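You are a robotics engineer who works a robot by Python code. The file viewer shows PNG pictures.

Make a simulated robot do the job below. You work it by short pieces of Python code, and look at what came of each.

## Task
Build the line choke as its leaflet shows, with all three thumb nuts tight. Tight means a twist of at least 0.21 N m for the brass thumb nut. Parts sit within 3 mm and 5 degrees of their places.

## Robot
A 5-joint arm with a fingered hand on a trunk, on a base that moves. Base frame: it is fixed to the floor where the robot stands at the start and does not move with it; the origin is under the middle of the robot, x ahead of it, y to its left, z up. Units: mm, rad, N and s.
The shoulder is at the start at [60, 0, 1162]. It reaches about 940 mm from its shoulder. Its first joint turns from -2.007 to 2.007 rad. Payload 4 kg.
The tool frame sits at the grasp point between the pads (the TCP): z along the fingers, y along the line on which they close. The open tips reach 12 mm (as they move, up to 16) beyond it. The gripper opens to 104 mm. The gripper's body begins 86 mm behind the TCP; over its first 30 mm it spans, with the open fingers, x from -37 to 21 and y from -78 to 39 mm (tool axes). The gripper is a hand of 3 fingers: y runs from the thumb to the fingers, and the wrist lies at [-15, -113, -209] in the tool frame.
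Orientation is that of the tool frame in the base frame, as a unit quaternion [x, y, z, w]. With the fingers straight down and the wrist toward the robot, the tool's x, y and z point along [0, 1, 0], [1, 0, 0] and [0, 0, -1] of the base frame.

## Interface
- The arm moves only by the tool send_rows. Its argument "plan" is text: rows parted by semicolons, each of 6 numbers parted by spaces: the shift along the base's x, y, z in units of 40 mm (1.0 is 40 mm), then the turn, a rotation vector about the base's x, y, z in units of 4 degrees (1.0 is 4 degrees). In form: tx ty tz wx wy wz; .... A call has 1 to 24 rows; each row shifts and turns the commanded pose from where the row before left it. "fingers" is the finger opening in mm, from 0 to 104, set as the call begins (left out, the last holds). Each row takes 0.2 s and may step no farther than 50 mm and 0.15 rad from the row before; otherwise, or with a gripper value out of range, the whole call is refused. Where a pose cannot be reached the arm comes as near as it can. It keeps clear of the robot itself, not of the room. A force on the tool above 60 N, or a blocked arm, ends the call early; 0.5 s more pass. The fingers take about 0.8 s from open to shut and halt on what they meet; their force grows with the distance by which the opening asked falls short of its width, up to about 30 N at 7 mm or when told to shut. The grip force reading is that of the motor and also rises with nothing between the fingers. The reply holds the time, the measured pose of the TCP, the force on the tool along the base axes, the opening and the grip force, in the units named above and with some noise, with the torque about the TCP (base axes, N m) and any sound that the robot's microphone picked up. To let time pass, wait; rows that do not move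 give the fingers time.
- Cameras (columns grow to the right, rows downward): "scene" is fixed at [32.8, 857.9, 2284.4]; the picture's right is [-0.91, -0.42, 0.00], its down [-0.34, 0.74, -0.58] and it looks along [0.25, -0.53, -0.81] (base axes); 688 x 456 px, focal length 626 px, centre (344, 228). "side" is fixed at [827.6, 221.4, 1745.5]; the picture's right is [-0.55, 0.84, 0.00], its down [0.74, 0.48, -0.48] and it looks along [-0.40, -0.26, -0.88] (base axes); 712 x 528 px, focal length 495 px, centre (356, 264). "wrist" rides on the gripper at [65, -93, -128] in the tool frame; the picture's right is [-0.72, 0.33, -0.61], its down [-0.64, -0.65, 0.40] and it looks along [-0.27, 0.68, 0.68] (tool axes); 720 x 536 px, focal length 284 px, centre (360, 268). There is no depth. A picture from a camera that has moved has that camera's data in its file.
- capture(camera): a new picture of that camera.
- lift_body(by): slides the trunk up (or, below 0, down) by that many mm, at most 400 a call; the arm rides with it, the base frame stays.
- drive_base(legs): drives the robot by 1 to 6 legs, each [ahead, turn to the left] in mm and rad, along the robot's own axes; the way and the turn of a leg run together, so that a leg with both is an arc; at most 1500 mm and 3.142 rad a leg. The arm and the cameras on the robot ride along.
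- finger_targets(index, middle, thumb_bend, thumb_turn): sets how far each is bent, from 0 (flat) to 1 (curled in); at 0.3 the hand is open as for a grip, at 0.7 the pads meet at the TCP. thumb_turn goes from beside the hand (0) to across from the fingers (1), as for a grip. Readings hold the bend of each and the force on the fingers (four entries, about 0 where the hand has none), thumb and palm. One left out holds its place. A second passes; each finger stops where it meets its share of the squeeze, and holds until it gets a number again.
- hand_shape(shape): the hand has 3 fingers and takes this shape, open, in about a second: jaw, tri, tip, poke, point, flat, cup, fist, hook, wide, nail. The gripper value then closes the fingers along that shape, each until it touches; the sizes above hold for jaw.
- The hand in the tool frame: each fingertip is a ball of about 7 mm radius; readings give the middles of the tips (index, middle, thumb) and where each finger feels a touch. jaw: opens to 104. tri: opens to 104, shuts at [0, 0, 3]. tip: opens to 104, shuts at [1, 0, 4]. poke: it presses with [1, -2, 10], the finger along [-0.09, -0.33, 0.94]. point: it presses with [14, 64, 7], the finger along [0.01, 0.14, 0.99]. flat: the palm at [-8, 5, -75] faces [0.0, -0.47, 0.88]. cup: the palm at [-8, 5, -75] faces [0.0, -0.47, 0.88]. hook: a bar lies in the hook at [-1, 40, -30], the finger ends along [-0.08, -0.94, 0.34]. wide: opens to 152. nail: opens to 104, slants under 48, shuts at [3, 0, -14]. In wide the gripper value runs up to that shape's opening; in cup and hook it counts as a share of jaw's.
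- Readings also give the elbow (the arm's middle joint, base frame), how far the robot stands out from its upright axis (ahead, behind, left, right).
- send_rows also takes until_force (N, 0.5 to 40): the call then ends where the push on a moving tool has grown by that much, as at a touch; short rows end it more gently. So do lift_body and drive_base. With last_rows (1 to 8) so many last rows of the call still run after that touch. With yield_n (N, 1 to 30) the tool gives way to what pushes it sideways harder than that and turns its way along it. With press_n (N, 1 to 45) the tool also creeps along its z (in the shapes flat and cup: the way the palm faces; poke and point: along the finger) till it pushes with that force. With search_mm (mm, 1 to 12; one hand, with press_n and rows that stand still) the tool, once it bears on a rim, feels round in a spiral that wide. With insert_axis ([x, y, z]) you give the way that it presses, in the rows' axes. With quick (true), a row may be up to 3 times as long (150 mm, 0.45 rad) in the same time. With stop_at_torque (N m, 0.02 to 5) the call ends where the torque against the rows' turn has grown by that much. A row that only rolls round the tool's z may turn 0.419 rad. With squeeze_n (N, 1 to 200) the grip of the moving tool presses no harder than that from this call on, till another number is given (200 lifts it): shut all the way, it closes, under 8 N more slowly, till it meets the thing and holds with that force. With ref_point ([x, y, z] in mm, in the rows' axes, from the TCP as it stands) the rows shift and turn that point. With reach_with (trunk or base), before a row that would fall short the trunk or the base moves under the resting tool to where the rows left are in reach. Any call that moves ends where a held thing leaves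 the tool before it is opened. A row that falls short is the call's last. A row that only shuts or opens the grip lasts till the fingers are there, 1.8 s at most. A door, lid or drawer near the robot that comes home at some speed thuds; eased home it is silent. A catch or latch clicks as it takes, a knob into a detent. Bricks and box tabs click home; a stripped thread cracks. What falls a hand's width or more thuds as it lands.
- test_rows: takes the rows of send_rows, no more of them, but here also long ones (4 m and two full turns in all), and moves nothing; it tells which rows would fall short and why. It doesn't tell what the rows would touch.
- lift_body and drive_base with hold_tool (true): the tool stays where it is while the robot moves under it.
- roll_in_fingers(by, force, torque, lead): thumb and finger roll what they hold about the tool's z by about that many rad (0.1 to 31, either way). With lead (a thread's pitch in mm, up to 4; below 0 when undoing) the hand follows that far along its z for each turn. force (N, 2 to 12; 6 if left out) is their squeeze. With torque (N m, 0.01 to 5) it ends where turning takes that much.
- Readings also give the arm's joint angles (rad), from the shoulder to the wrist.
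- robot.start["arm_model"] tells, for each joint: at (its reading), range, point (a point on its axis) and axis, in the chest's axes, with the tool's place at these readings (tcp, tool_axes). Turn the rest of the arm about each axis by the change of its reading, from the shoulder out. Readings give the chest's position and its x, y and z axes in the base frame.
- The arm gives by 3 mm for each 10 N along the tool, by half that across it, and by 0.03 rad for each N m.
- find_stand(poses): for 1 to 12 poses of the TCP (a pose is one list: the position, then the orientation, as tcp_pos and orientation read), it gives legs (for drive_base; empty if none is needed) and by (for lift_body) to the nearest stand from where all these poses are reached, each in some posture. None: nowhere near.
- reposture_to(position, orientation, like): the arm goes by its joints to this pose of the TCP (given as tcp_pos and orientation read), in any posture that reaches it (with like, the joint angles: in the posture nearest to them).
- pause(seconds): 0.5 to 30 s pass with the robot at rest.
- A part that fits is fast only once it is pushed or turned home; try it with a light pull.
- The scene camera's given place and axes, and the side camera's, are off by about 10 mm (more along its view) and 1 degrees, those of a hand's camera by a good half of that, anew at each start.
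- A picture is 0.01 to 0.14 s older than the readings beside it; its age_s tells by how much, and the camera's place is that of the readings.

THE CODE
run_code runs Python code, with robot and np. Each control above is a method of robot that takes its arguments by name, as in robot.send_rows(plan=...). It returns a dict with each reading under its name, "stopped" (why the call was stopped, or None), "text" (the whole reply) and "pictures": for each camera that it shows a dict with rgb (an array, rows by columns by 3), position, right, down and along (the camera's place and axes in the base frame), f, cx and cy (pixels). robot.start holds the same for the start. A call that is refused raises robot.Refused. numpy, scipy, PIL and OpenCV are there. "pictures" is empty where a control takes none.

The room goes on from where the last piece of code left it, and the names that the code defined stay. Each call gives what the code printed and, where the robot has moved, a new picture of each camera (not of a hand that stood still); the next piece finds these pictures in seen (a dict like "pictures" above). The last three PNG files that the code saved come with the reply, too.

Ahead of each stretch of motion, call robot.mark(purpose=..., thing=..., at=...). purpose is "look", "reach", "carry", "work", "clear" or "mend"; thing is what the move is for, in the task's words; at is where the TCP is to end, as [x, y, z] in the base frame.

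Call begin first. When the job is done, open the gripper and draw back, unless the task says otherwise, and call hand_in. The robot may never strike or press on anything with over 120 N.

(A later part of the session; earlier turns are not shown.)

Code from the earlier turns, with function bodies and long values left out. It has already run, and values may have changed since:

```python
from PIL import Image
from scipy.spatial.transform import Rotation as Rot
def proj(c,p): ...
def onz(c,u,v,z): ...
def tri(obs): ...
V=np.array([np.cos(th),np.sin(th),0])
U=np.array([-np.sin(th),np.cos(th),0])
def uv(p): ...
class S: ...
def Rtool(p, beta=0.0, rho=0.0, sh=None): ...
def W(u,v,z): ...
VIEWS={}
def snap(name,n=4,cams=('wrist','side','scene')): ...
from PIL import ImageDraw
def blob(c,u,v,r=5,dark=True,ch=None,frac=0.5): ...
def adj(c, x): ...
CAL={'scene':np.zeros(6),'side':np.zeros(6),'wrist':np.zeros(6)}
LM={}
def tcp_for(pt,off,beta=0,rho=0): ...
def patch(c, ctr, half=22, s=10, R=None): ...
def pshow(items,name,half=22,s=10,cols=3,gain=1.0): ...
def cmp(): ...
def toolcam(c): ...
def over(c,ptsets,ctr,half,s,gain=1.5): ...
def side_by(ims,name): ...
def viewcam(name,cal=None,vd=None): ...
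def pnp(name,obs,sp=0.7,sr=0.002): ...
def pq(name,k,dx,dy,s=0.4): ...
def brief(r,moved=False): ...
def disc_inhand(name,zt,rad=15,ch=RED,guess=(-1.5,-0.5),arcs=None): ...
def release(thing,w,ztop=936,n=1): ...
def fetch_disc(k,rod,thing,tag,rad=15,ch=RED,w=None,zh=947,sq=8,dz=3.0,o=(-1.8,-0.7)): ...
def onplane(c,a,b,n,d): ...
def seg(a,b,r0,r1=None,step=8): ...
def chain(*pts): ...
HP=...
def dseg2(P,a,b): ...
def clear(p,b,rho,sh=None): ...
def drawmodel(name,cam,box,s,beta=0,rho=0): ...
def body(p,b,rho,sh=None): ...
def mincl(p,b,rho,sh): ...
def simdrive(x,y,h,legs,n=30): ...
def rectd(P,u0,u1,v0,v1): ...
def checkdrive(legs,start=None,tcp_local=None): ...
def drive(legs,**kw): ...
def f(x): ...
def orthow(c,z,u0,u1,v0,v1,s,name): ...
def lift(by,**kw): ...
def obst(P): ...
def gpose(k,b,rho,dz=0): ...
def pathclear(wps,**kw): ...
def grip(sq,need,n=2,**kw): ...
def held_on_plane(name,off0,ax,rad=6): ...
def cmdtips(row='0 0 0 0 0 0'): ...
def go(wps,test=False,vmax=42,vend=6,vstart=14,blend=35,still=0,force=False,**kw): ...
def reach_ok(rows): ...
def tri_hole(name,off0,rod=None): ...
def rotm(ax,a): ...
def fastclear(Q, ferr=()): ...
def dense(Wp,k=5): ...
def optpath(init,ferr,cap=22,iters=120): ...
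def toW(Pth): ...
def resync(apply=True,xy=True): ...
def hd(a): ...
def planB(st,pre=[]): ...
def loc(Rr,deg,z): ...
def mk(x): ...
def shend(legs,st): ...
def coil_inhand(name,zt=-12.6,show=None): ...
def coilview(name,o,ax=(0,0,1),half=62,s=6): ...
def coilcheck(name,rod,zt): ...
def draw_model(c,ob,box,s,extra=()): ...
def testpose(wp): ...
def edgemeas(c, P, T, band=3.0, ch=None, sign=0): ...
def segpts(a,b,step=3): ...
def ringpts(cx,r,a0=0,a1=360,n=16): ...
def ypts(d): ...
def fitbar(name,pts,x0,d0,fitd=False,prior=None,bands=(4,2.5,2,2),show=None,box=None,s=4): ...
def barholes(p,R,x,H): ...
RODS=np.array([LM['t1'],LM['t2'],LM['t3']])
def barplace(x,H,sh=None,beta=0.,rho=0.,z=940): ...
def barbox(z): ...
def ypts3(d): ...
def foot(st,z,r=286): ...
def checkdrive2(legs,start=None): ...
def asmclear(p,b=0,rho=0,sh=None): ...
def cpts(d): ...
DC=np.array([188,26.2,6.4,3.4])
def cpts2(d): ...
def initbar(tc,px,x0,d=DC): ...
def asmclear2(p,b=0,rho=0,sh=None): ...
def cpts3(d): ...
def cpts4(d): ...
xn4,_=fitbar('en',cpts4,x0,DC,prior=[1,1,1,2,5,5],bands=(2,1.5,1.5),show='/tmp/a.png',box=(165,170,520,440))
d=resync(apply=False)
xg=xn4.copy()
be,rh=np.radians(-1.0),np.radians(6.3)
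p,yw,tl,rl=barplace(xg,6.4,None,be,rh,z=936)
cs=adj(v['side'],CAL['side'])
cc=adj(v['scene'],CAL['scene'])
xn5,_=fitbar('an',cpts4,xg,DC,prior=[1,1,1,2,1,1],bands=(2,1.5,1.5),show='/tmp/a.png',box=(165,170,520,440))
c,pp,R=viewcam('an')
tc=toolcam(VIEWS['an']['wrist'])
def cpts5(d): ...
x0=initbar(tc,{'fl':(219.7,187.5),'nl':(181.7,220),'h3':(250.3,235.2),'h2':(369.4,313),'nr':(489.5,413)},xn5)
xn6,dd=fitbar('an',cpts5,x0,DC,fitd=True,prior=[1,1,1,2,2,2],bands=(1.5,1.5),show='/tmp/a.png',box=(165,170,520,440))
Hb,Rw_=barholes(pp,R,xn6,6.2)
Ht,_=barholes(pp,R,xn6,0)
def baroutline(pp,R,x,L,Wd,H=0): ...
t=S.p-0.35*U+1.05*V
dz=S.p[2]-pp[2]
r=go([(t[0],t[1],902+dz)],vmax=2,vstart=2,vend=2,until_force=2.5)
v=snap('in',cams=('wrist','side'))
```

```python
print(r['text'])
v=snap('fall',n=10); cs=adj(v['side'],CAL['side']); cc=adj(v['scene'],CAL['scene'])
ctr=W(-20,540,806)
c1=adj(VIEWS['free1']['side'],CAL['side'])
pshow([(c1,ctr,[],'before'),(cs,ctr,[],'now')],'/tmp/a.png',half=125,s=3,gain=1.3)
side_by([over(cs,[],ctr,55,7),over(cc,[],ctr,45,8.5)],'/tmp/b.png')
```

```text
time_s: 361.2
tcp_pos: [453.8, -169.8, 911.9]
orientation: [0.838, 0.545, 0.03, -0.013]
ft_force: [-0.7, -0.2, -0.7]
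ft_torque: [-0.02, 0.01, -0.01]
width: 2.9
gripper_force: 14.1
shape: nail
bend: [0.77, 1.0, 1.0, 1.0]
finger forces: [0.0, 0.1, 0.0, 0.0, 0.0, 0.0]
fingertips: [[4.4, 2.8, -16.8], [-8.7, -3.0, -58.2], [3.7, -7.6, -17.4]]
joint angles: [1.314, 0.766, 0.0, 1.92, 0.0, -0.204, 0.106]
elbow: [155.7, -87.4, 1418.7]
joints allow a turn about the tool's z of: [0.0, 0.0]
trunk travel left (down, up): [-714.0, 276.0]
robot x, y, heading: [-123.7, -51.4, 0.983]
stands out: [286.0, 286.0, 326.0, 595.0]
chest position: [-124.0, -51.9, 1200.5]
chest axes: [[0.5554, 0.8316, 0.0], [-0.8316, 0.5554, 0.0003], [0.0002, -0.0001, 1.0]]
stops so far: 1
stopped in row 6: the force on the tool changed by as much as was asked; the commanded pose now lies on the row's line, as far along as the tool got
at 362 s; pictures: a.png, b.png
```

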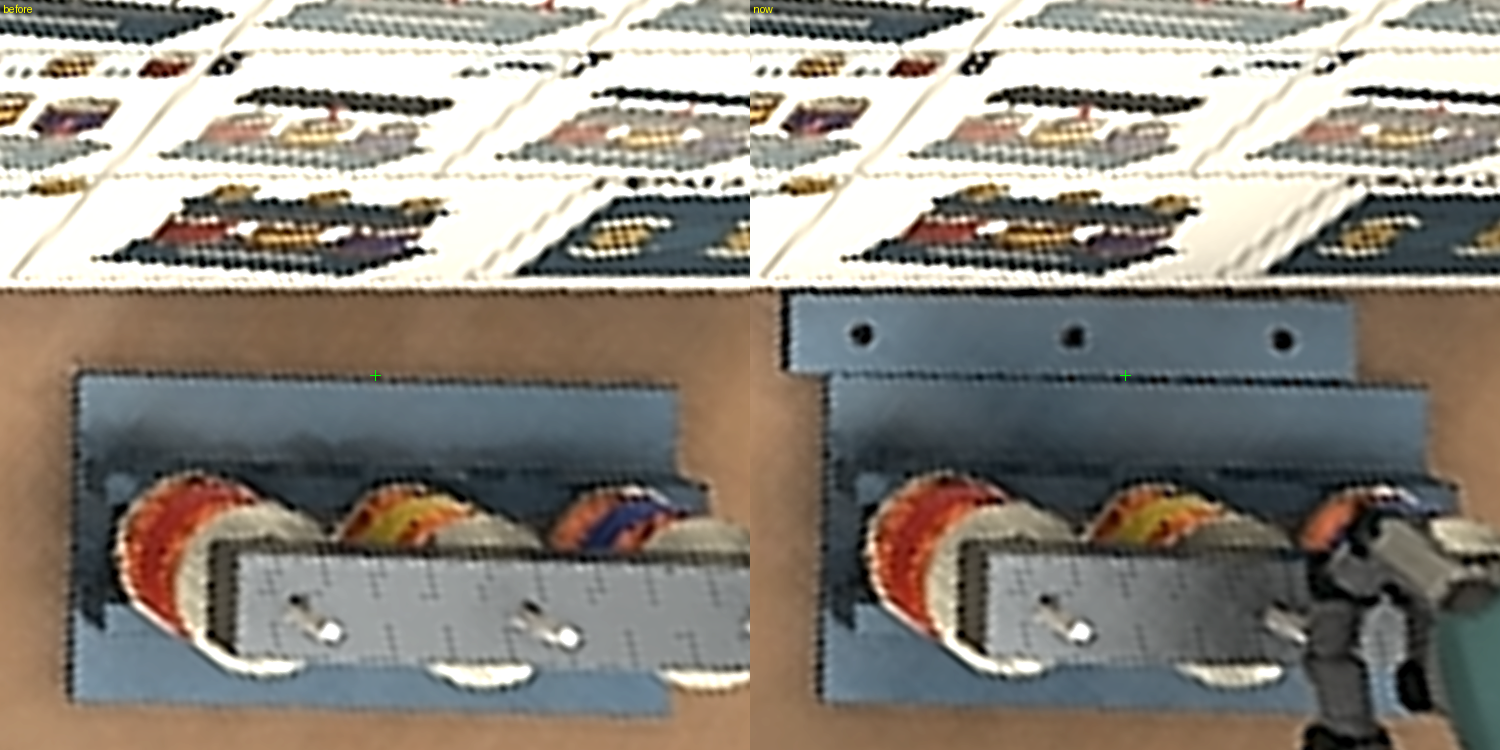

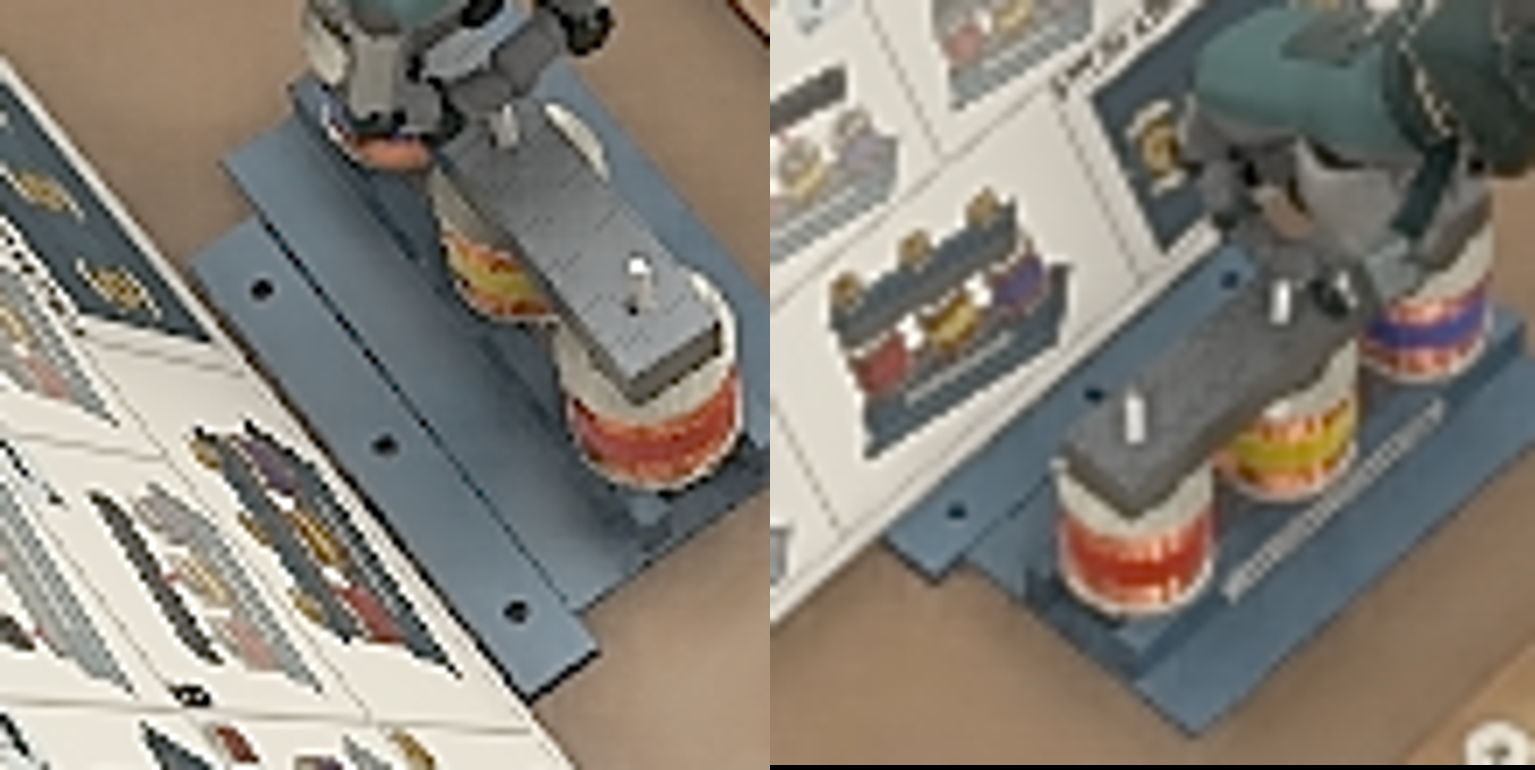

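```python
hs=[]
for q in [W(67.6,554.5,807.5),W(-2.5,553.5,807.5),W(-72.5,552.3,807.5)]:
    b=blob(cs,*proj(cs,q),r=3.2); hs.append(onz(cs,*b,807.5)); print(uv(hs[-1]))
# top-down mosaic of the table
im=Image.fromarray(np.clip(patch(cs,W(170,490,801),200,2.5)*1.3,0,255).astype(np.uint8)); d_=ImageDraw.Draw(im)
for u_ in range(0,380,50):
    x=500-(u_-170)*2.5; d_.line([x,0,x,1000],fill=(255,255,0)); d_.text((x+2,2),str(u_),fill=(255,0,0))
for v_ in range(300,700,50):
    y=500-(v_-490)*2.5; d_.line([0,y,1000,y],fill=(255,255,0)); d_.text((2,y+2),str(v_),fill=(255,0,0))
im.save('/tmp/a.png')
print({k:np.round(P,0).tolist() for k,P in HP.items() if k in('palm',)})
```

```text
[ 68.11 553.7  807.5 ]
[ -2.34 552.6  807.5 ]
[-71.81 551.74 807.5 ]
{'palm': [[-22.0, 20.0, -88.0, 14.0], [-22.0, 14.0, -92.0, 14.0], [-22.0, 7.0, -97.0, 15.0], [-23.0, 1.0, -101.0, 15.0], [-23.0, -5.0, -105.0, 15.0], [-23.0, -12.0, -109.0, 15.0], [-23.0, -18.0, -114.0, 16.0], [-23.0, -25.0, -118.0, 16.0], [-23.0, -31.0, -122.0, 16.0], [-24.0, -37.0, -126.0, 16.0], [-24.0, -44.0, -131.0, 17.0], [-24.0, -50.0, -135.0, 17.0], [8.0, 20.0, -85.0, 14.0], [7.0, 14.0, -89.0, 14.0], [7.0, 7.0, -93.0, 15.0], [6.0, 1.0, -97.0, 15.0], [6.0, -5.0, -101.0, 15.0], [5.0, -12.0, -105.0, 16.0], [5.0, -18.0, -110.0, 16.0], [4.0, -25.0, -114.0, 17.0], [4.0, -31.0, -118.0, 17.0], [3.0, -37.0, -122.0, 17.0], [3.0, -44.0, -126.0, 18.0], [2.0, -50.0, -130.0, 18.0]]}
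at 362 s; pictures: a.png
```

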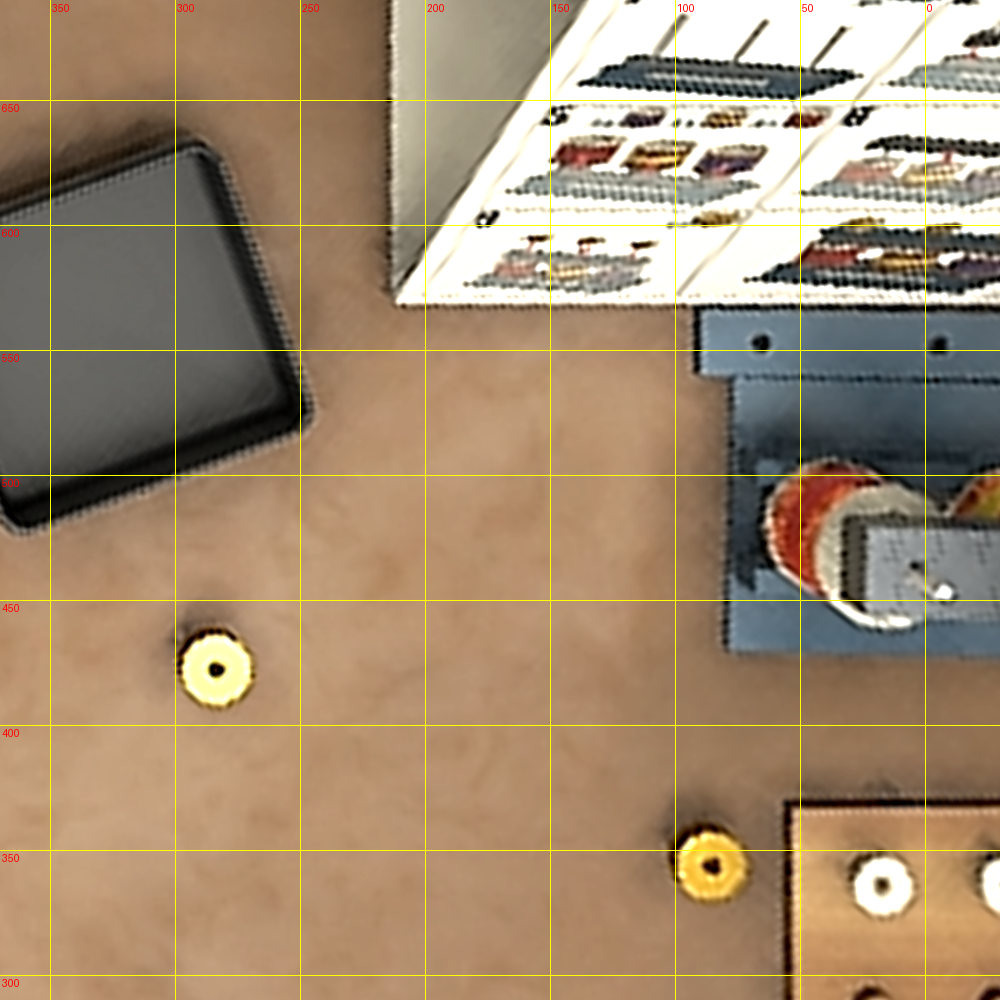

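```python
d=resync(apply=False); S.p[2]+=d[2]; S.nz=9
robot.mark(purpose='mend',thing='clamp bar: slide it out from behind the choke with a fingertip',at=[hs[0][0],hs[0][1],818])
e=W(75,535,950)
r=go([(S.p[0],S.p[1],940),(e[0],e[1],e[2],np.radians(8),0)],blend=20,vstart=10,vmax=30,vend=6)
r=robot.hand_shape(shape='poke'); brief(r); print(r['fingertips'],r['bend'])
v=snap('pk',n=8); c,pp,R=viewcam('pk'); cs=adj(v['side'],CAL['side']); cc=adj(v['scene'],CAL['scene'])
tips=pp+np.array(r['fingertips'])@R.T
side_by([over(cs,[tips],pp+R@[0,0,-50],50,8),over(cc,[tips],pp+R@[0,0,-50],40,10)],'/tmp/a.png')
```

```text
cmd offset [-0.42  0.4  -1.35]
t 363.4 tcp [529.9, -96.9, 951.2] cmd [531.8 -94.9 950. ] F [0.1, 0.1, 0.1] T [0.01, 0.02, -0.03] w 0.0 g 14.6 [0.1, 0.1, 0.0, 0.0, 0.0, 0.0]
   > stops so far: 1
t 365.0 tcp [530.0, -96.9, 951.3] cmd [531.8 -94.9 950. ] F [-0.5, -1.0, 0.5] T [-0.04, -0.01, -0.01] w 0.0 g 0.2 [0.0, 0.0, 0.0, 0.0, 0.0, 0.0]
   > stops so far: 1
[[2.5, 2.5, 4.5], [-8.8, -2.3, -40.3], [14.1, 0.4, -38.9]] [0.7, 0.89, 1.0, 0.89]
at 365 s; pictures: scene, wrist, side, a.png
```

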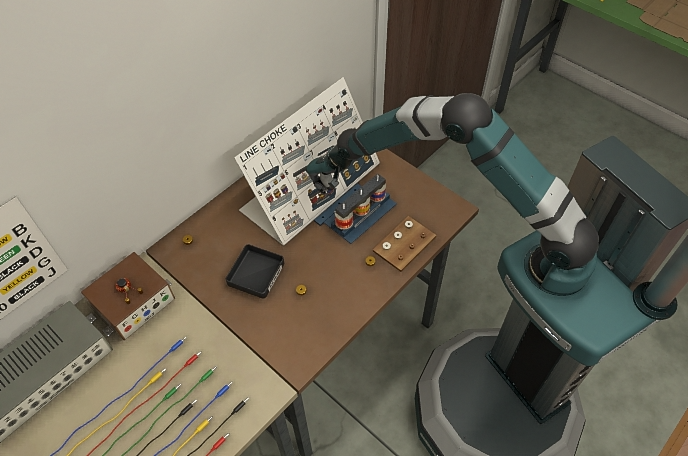

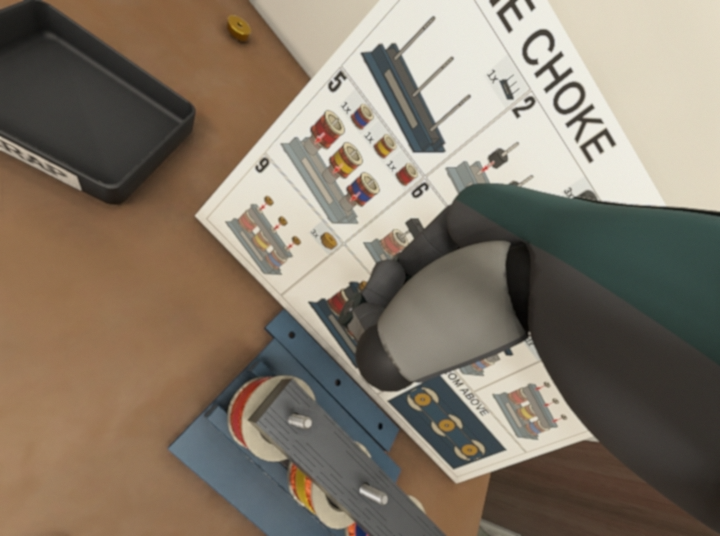

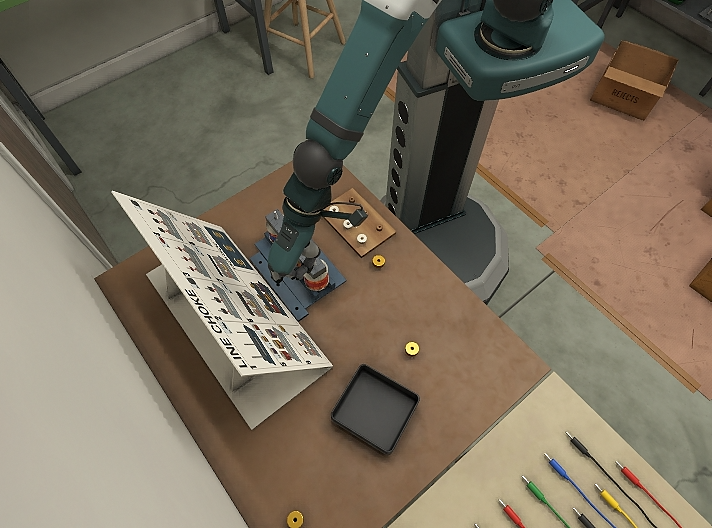

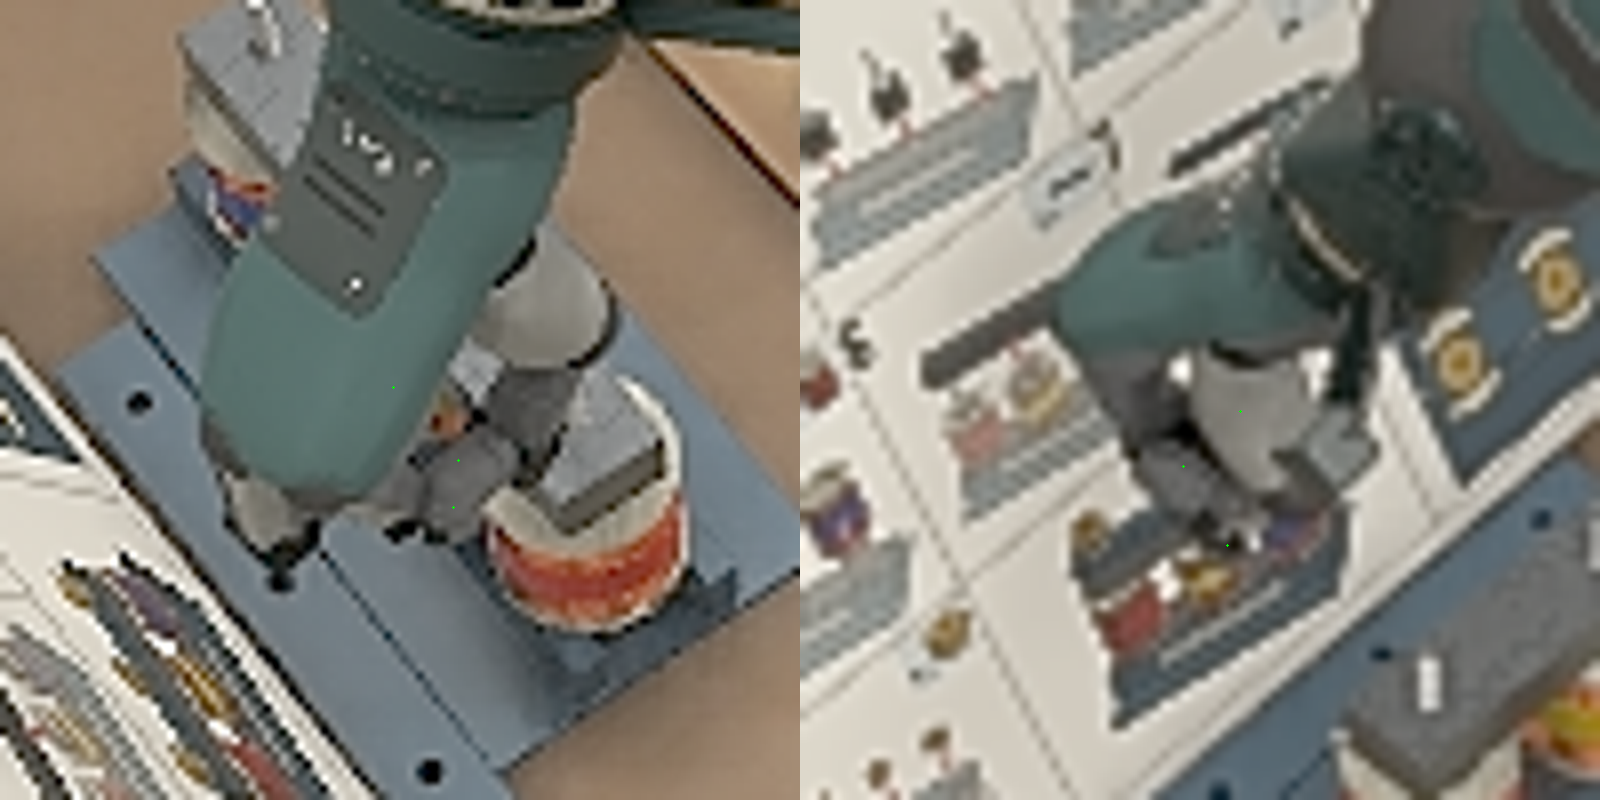

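```python
q0=proj(cs,pp+R@[0,0,-50]); ox,oy=int(q0[0])-50,int(q0[1])-50
Pm,res=tri([(c,385,358),(cs,ox+548/8,oy+325/8)]); print('thumb MCP',R.T@(Pm-pp),res)
PK={'index':np.vstack([seg((2.5,2.5,4.5),(4.5,13,-14),7,8,step=4),seg((4.5,13,-14),(6,22,-38),8,9.5,step=4),seg((6,22,-38),(8,24,-82),9.5,12,step=4)]),
    'middle':np.vstack([seg((-14,22,-84),(-12,16,-38),12,10,step=4),seg((-12,16,-38),(-10,-4,-24),9.5,8.5,step=4),seg((-10,-4,-24),(-8.8,-2.3,-40),8.5,7,step=4)]),
    'thumb':np.vstack([seg((6,-30,-100),tuple(R.T@(Pm-pp)),22,15,step=4),seg(tuple(R.T@(Pm-pp)),(14,-12,-23),12,10,step=4),seg((14,-12,-23),(14,0.4,-39),10,8,step=4)]),
    'palm':HP['palm'],'roll':HP['roll'],'cam':HP['cam'],'wrist':HP['wrist']}
def drawsph(c,Ps,ctr,half,s):
    im=over(c,[],ctr,half,s); d=ImageDraw.Draw(im); q=proj(c,ctr); x0,y0=int(q[0])-half,int(q[1])-half
    for i,P in enumerate(Ps):
        for x in P[::2]:
            qq=(proj(c,x[:3])-(x0,y0))*s; rr=x[3]*c['f']/((x[:3]-c['position'])@c['along'])*s
            for a in range(0,360,20): d.arc([qq[0]-rr,qq[1]-rr,qq[0]+rr,qq[1]+rr],a,a+3,fill=[(0,255,0),(255,255,0),(0,255,255),(255,0,255)][i%4])
    return im
Ps=[np.c_[pp+PK[k][:,:3]@R.T,PK[k][:,3]] for k in ('index','middle','thumb','palm')]
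side_by([drawsph(cs,Ps,pp+R@[0,0,-50],50,8),drawsph(cc,Ps,pp+R@[0,0,-50],40,10)],'/tmp/a.png')
def choke_d(P):
    u,v_,z,rr=P[:,:3]@U,P[:,:3]@V,P[:,2],P[:,3]; out={}
    def box(u0,u1,v0,v1,z1): return np.sqrt(np.maximum(0,np.maximum(u0-u,u-u1))**2+np.maximum(0,np.maximum(v0-v_,v_-v1))**2+np.maximum(0,z-z1)**2)-rr
    def cyl(t,r0,z1): tu=uv(t); return np.hypot(np.maximum(0,np.hypot(u-tu[0],v_-tu[1])-r0),np.maximum(0,z-z1))-rr
    out['yoke']=box(-110,69,465,502,896); out['rail']=box(-116,76,457,511,829)
    out['coil']=np.min([cyl(t,28,873) for t in RODS],0); out['rod']=np.min([cyl(t,3,917) for t in RODS],0); out['leaf']=obst(P)['leaf']
    return out
def pokeclear(tipw,b,rho,M=None,off=(2.5,2.5,4.5)):
    p=tcp_for(tipw,off,b,rho); R=Rtool(p,b,rho); out=[]
    for n,P in (M or PK).items():
        Pw=np.c_[p+P[:,:3]@R.T,P[:,3]]
        for m,x in choke_d(Pw).items(): out.append((round(float(x.min()),1),n+'-'+m))
    return sorted(out)[:4]
for u_ in (68,84):
    for b in (0,5,10,15,20): print(u_,b,pokeclear(W(u_,553.7,814),np.radians(b),0))
```

```text
thumb MCP [  6.72 -35.74 -41.65] [array([-2.25, -1.69]), array([-0.29, -0.49])]
68 0 [(-8.7, 'thumb-coil'), (-2.5, 'thumb-yoke'), (9.7, 'index-leaf'), (13.2, 'roll-rod')]
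68 5 [(-4.4, 'thumb-coil'), (2.4, 'thumb-yoke'), (7.9, 'index-leaf'), (11.6, 'middle-leaf')]
68 10 [(-0.2, 'thumb-coil'), (4.6, 'index-leaf'), (6.8, 'thumb-yoke'), (7.8, 'middle-leaf')]
68 15 [(0.6, 'index-leaf'), (3.9, 'middle-leaf'), (4.2, 'thumb-coil'), (8.2, 'palm-leaf')]
68 20 [(-3.4, 'index-leaf'), (0.0, 'middle-leaf'), (-0.0, 'palm-leaf'), (8.9, 'thumb-coil')]
84 0 [(0.6, 'thumb-coil'), (2.3, 'thumb-yoke'), (9.8, 'index-leaf'), (13.0, 'roll-rod')]
84 5 [(4.5, 'thumb-coil'), (7.4, 'thumb-yoke'), (7.9, 'index-leaf'), (11.4, 'middle-leaf')]
84 10 [(4.8, 'index-leaf'), (7.5, 'middle-leaf'), (8.2, 'thumb-coil'), (11.3, 'thumb-yoke')]
84 15 [(0.7, 'index-leaf'), (3.7, 'middle-leaf'), (7.8, 'palm-leaf'), (12.2, 'thumb-coil')]
84 20 [(-3.2, 'index-leaf'), (-0.4, 'palm-leaf'), (-0.2, 'middle-leaf'), (16.4, 'thumb-coil')]
at 365 s; pictures: a.png
```

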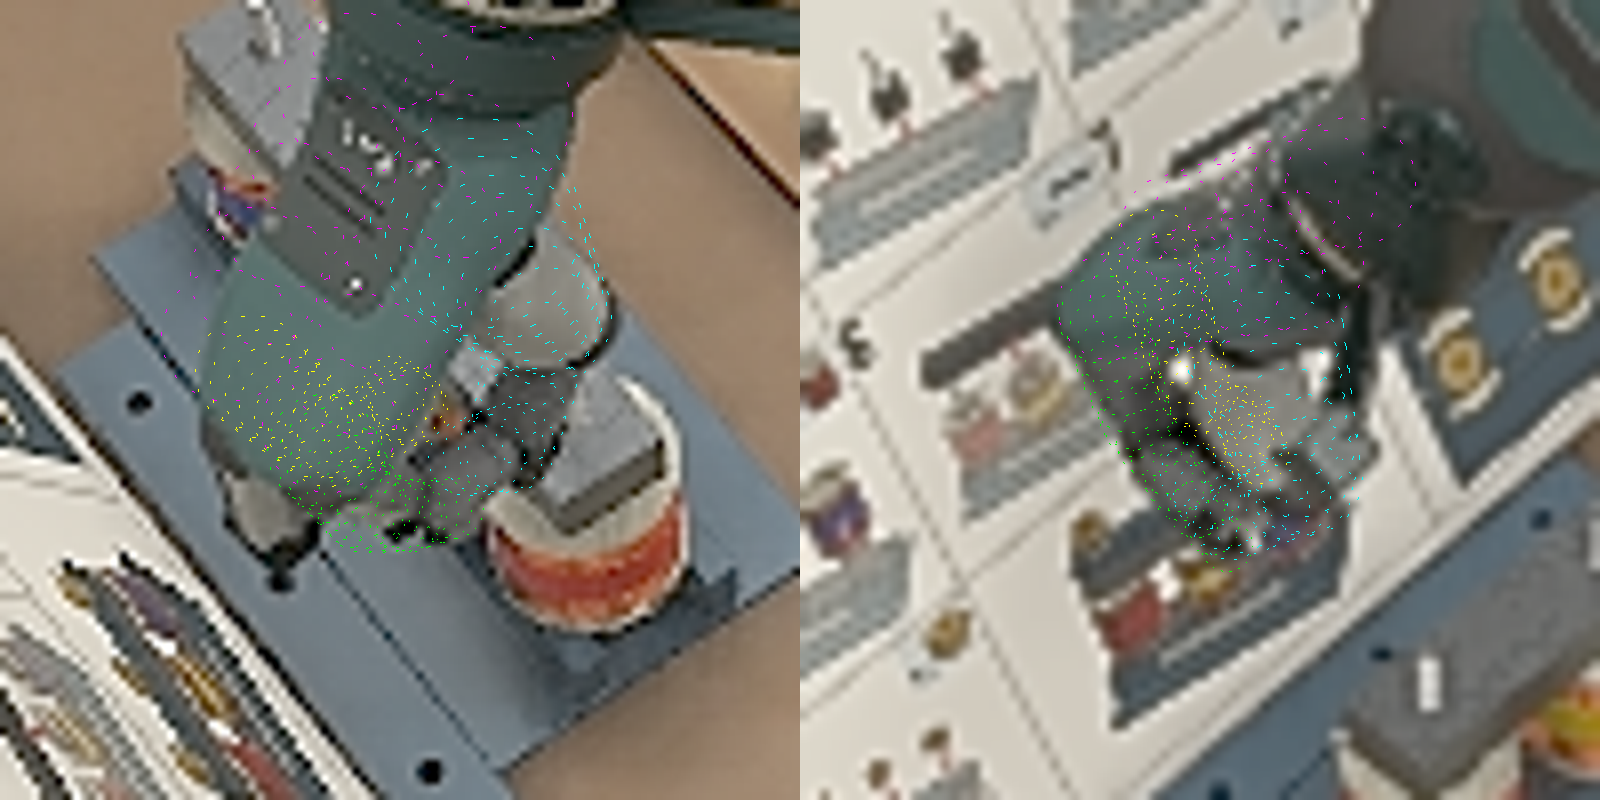

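```python
r=robot.finger_targets(index=0.66,middle=1.0,thumb_bend=0.3,thumb_turn=0.15); brief(r); print(r['fingertips'],r['bend'],r['shape'])
v=snap('pk2',n=8); c,pp,R=viewcam('pk2'); cs=adj(v['side'],CAL['side']); cc=adj(v['scene'],CAL['scene'])
tips=pp+np.array(r['fingertips'])@R.T
side_by([over(cs,[tips],pp+R@[0,0,-50],50,8),over(cc,[tips],pp+R@[0,0,-50],40,10)],'/tmp/a.png')
```

```text
t 366.3 tcp [530.0, -97.0, 951.3] cmd [531.8 -94.9 950. ] F [-0.1, 0.7, 1.2] T [0.01, 0.0, 0.0] w 24.9 g 0.1 [0.0, 0.1, 0.1, 0.0, 0.0, 0.0]
   > mean force: [0.03, 0.05, -0.04]
   > stops so far: 1
[[5.5, 16.4, 5.9], [-10.4, -7.2, -57.4], [25.2, -9.0, -18.8]] [0.61, 1.0, 0.53, 0.8] fingers
at 366 s; pictures: scene, wrist, side, a.png
```

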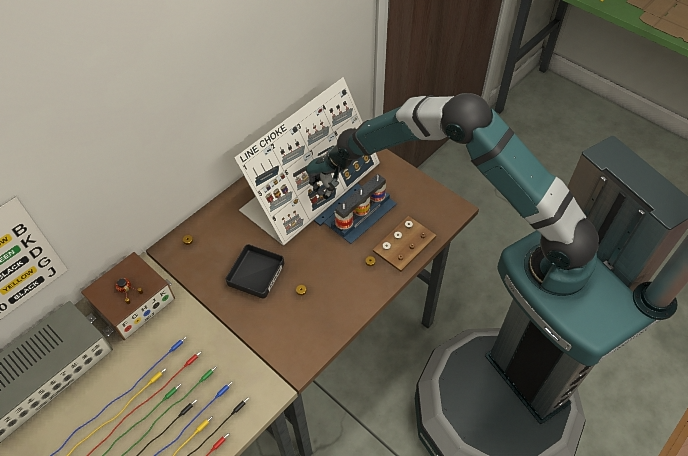

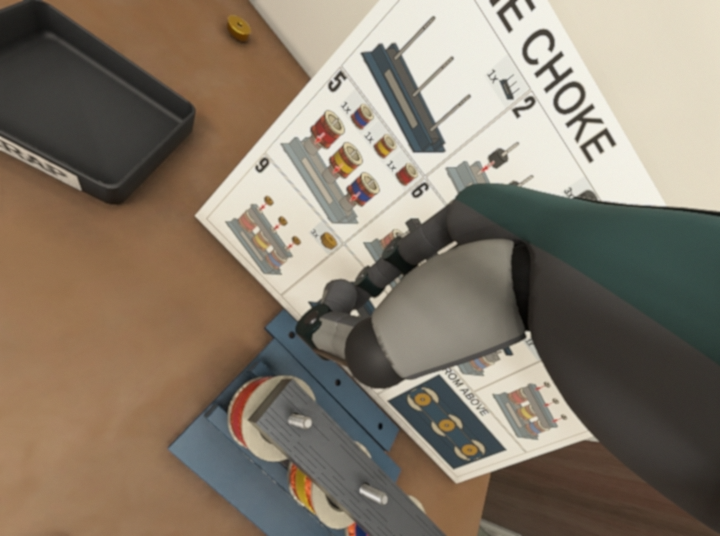

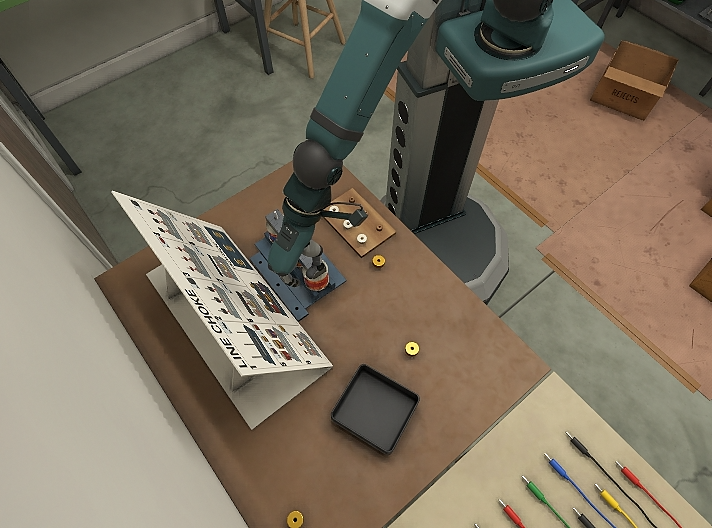

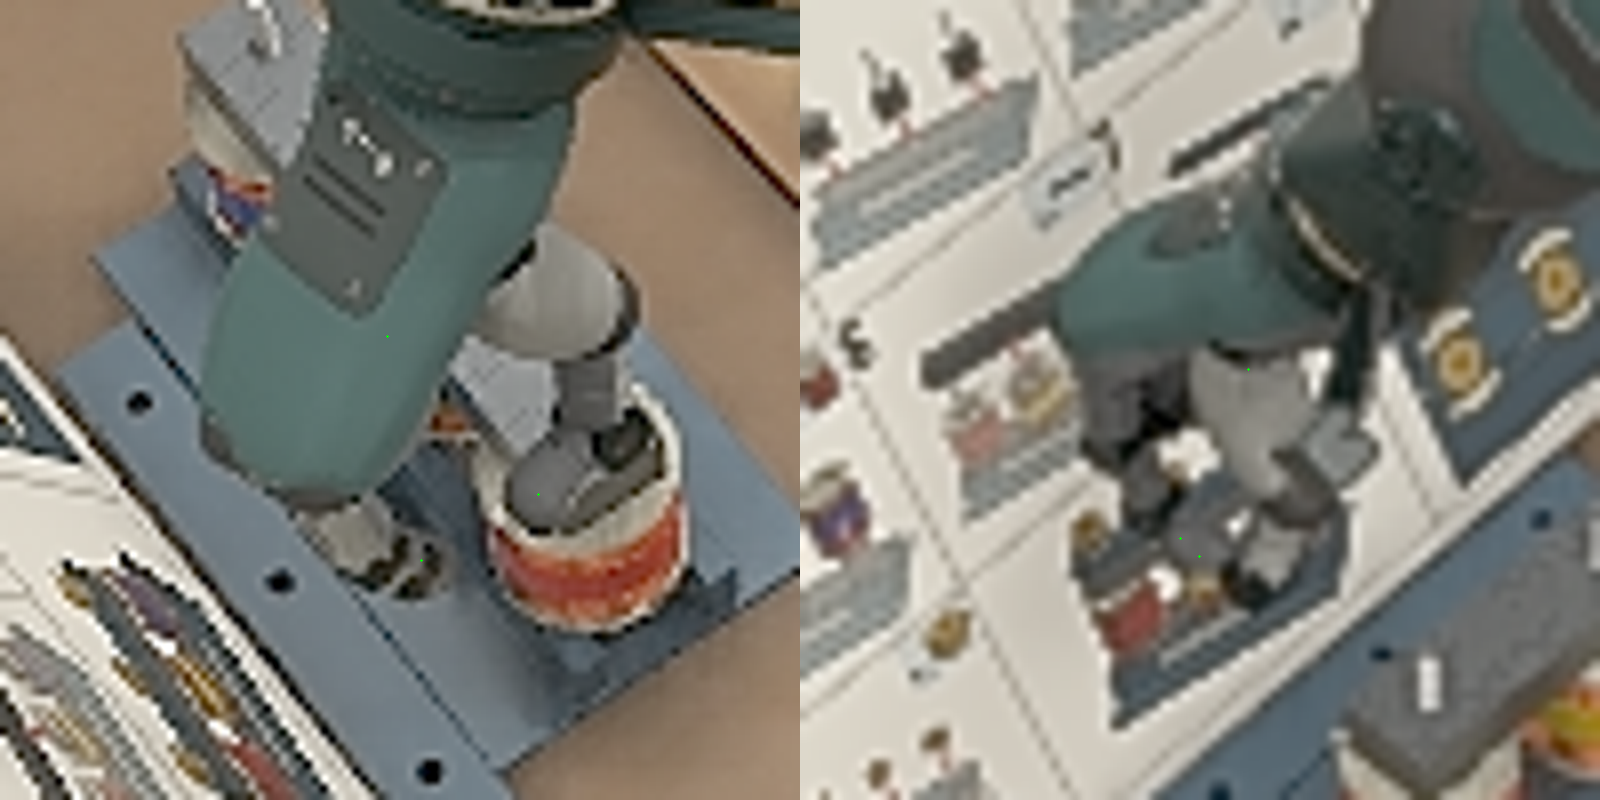

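```python
q0=proj(cs,pp+R@[0,0,-50]); ox,oy=int(q0[0])-50,int(q0[1])-50
Pm,res=tri([(c,375,357),(cs,ox+580/8,oy+318/8)]); Tm=R.T@(Pm-pp); print('thumb MCP',Tm,res)
Pi,res=tri([(c,315,326),(cs,ox+622/8,oy+435/8)]); Ti=R.T@(Pi-pp); print('thumb IP',Ti,res)
PK2=dict(PK); PK2['thumb']=np.vstack([seg((6,-30,-100),tuple(Tm),22,15,step=4),seg(tuple(Tm),tuple(Ti),12,10,step=4),seg(tuple(Ti),(25,-9,-19),10,8,step=4)])
PK2['middle']=np.vstack([seg((-14,22,-84),(-12,16,-38),12,10,step=4),seg((-12,16,-38),(-10,-8,-38),9.5,8.5,step=4)])
PK3=dict(PK2); PK3['index']=np.vstack([seg((5.5,16.4,5.9),(6.5,25,-13),7,8,step=4),seg((6.5,25,-13),(7,31,-38),8,9.5,step=4),seg((7,31,-38),(8,24,-82),9.5,12,step=4)])
Ps=[np.c_[pp+PK3[k][:,:3]@R.T,PK3[k][:,3]] for k in ('index','middle','thumb','palm')]
side_by([drawsph(cs,Ps,pp+R@[0,0,-50],50,8),drawsph(cc,Ps,pp+R@[0,0,-50],40,10)],'/tmp/a.png')
for b in (0,5,10,15):
    print('now ',b,pokeclear(W(85,554,815),np.radians(b),0,PK3,(5.5,16.4,5.9)))
    print('bent',b,pokeclear(W(85,554,815),np.radians(b),0,PK2))
```

```text
thumb MCP [ 13.25 -40.63 -45.63] [array([-1.57, -1.11]), array([-0.2 , -0.31])]
thumb IP [ 29.56 -31.15 -20.95] [array([-1.94, -0.78]), array([-0.37, -0.3 ])]
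now  0 [(-8.2, 'thumb-coil'), (-6.7, 'thumb-yoke'), (10.4, 'index-leaf'), (11.8, 'thumb-rod')]
bent 0 [(2.3, 'thumb-coil'), (3.2, 'thumb-yoke'), (10.0, 'index-leaf'), (14.1, 'roll-rod')]
now  5 [(-4.9, 'thumb-coil'), (-3.0, 'thumb-yoke'), (9.9, 'index-leaf'), (17.1, 'middle-coil')]
bent 5 [(6.0, 'thumb-coil'), (8.2, 'index-leaf'), (8.7, 'thumb-yoke'), (11.6, 'middle-leaf')]
now  10 [(-1.5, 'thumb-coil'), (1.5, 'thumb-yoke'), (8.1, 'index-leaf'), (20.8, 'middle-leaf')]
bent 10 [(5.0, 'index-leaf'), (7.7, 'middle-leaf'), (9.6, 'thumb-coil'), (12.4, 'thumb-yoke')]
now  15 [(3.1, 'thumb-coil'), (5.0, 'thumb-yoke'), (5.8, 'index-leaf'), (17.2, 'middle-leaf')]
bent 15 [(1.0, 'index-leaf'), (3.9, 'middle-leaf'), (8.0, 'palm-leaf'), (13.6, 'thumb-coil')]
at 366 s; pictures: a.png
```

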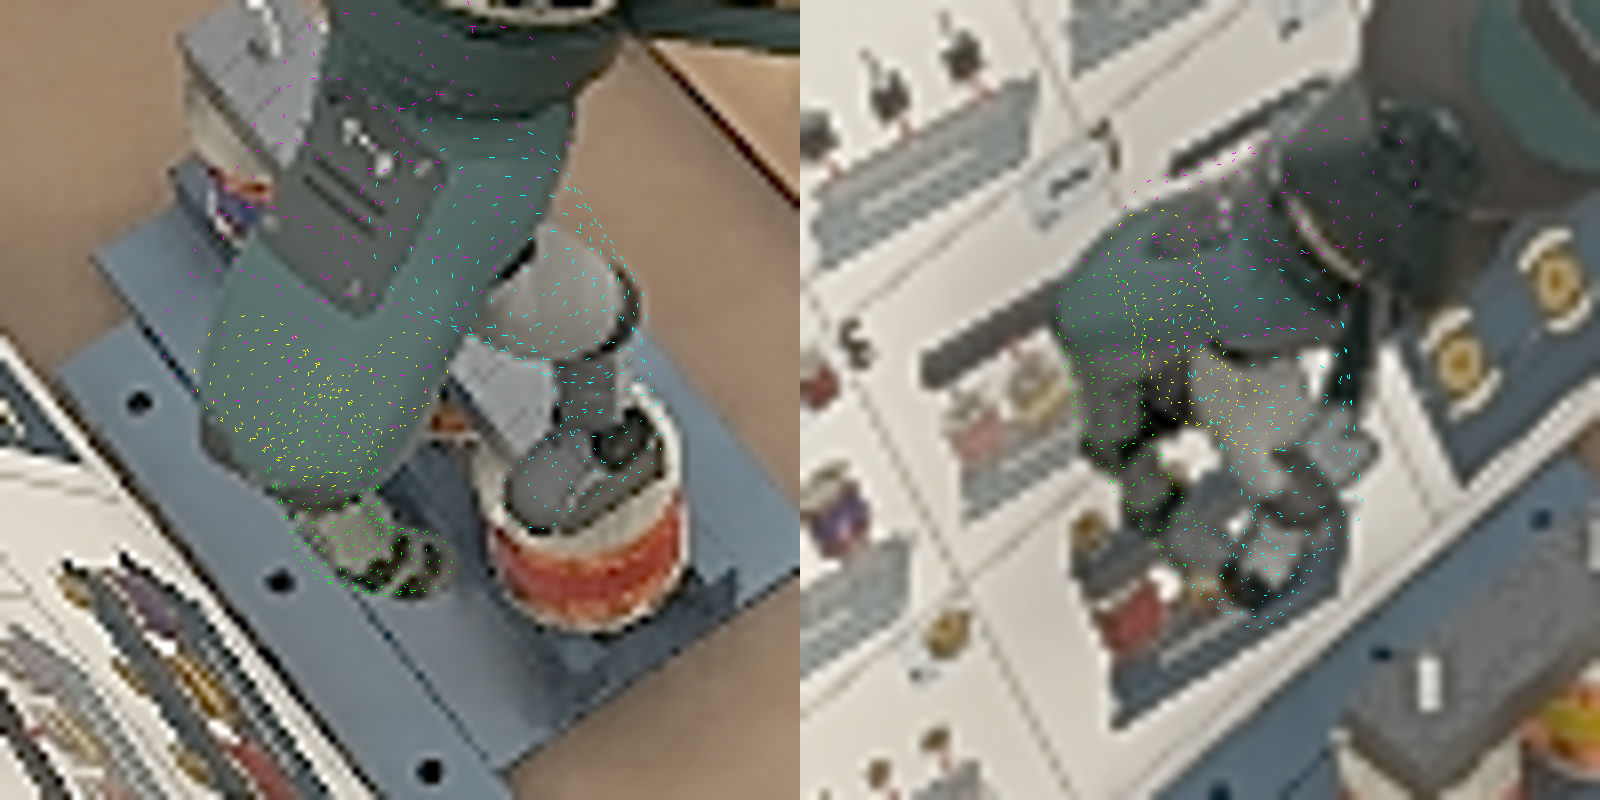

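```python
r=robot.finger_targets(index=0.75); brief(r); print(r['fingertips'],r['bend'])
tipo=np.array(r['fingertips'][0]); be=np.radians(8)
dd_=S.p-pp; print(dd_)
path=[W(92,565,900),W(89,560,850),W(85,554,826)]
for i in range(2):
    for t_ in np.linspace(0,1,4): print(pokeclear(path[i]*(1-t_)+path[i+1]*t_,be,0,PK2,tipo)[:3])
wp=[tuple(tcp_for(x,tipo,be,0)+dd_)+(be,0) for x in path]
r=go(wp,blend=15,vstart=10,vmax=22,vend=4,still=1)
v=snap('pk3',n=6); c,pp,R=viewcam('pk3'); cs=adj(v['side'],CAL['side']); cc=adj(v['scene'],CAL['scene']); print(uv(pp+R@tipo))
Ps=[np.c_[pp+PK2[k][:,:3]@R.T,PK2[k][:,3]] for k in ('index',)]
side_by([drawsph(cs,Ps,pp+R@[0,0,-30],40,10),drawsph(cc,Ps,pp+R@[0,0,-30],32,12.5)],'/tmp/a.png')
```

```text
t 367.6 tcp [530.0, -97.0, 951.3] cmd [531.8 -94.9 950. ] F [0.3, 0.6, -0.3] T [-0.02, 0.01, -0.04] w 35.7 g 0.0 [0.1, 0.0, 0.1, 0.0, 0.0, 0.0]
   > mean force: [0.02, 0.16, 0.11]
   > stops so far: 1
[[4.9, -3.6, -2.4], [-10.4, -7.2, -57.4], [43.8, -36.1, -4.6]] [0.74, 1.0, 0.41, 0.74]
[ 1.43  1.05 -1.04]
[(31.3, 'index-leaf'), (33.9, 'middle-leaf'), (43.9, 'palm-leaf')]
[(24.4, 'index-leaf'), (27.0, 'middle-leaf'), (37.0, 'palm-leaf')]
[(17.5, 'index-leaf'), (20.1, 'middle-leaf'), (26.7, 'thumb-yoke')]
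[(10.5, 'index-leaf'), (13.2, 'middle-leaf'), (20.5, 'thumb-yoke')]
[(10.5, 'index-leaf'), (13.2, 'middle-leaf'), (20.5, 'thumb-yoke')]
[(8.2, 'index-leaf'), (10.9, 'middle-leaf'), (18.1, 'thumb-yoke')]
[(5.9, 'index-leaf'), (8.6, 'middle-leaf'), (14.4, 'thumb-coil')]
[(3.6, 'index-leaf'), (6.3, 'middle-leaf'), (10.7, 'thumb-coil')]
t 369.9 tcp [554.6, -92.6, 823.0] cmd [556.8 -95.6 822.1] F [0.6, -0.7, 0.9] T [0.02, -0.01, 0.0] w 73.1 g 0.1 [0.1, 0.0, 0.0, 0.1, 0.0, 0.0]
   > stops so far: 1
[ 87.09 553.11 825.28]
at 370 s; pictures: scene, wrist, side, a.png
```

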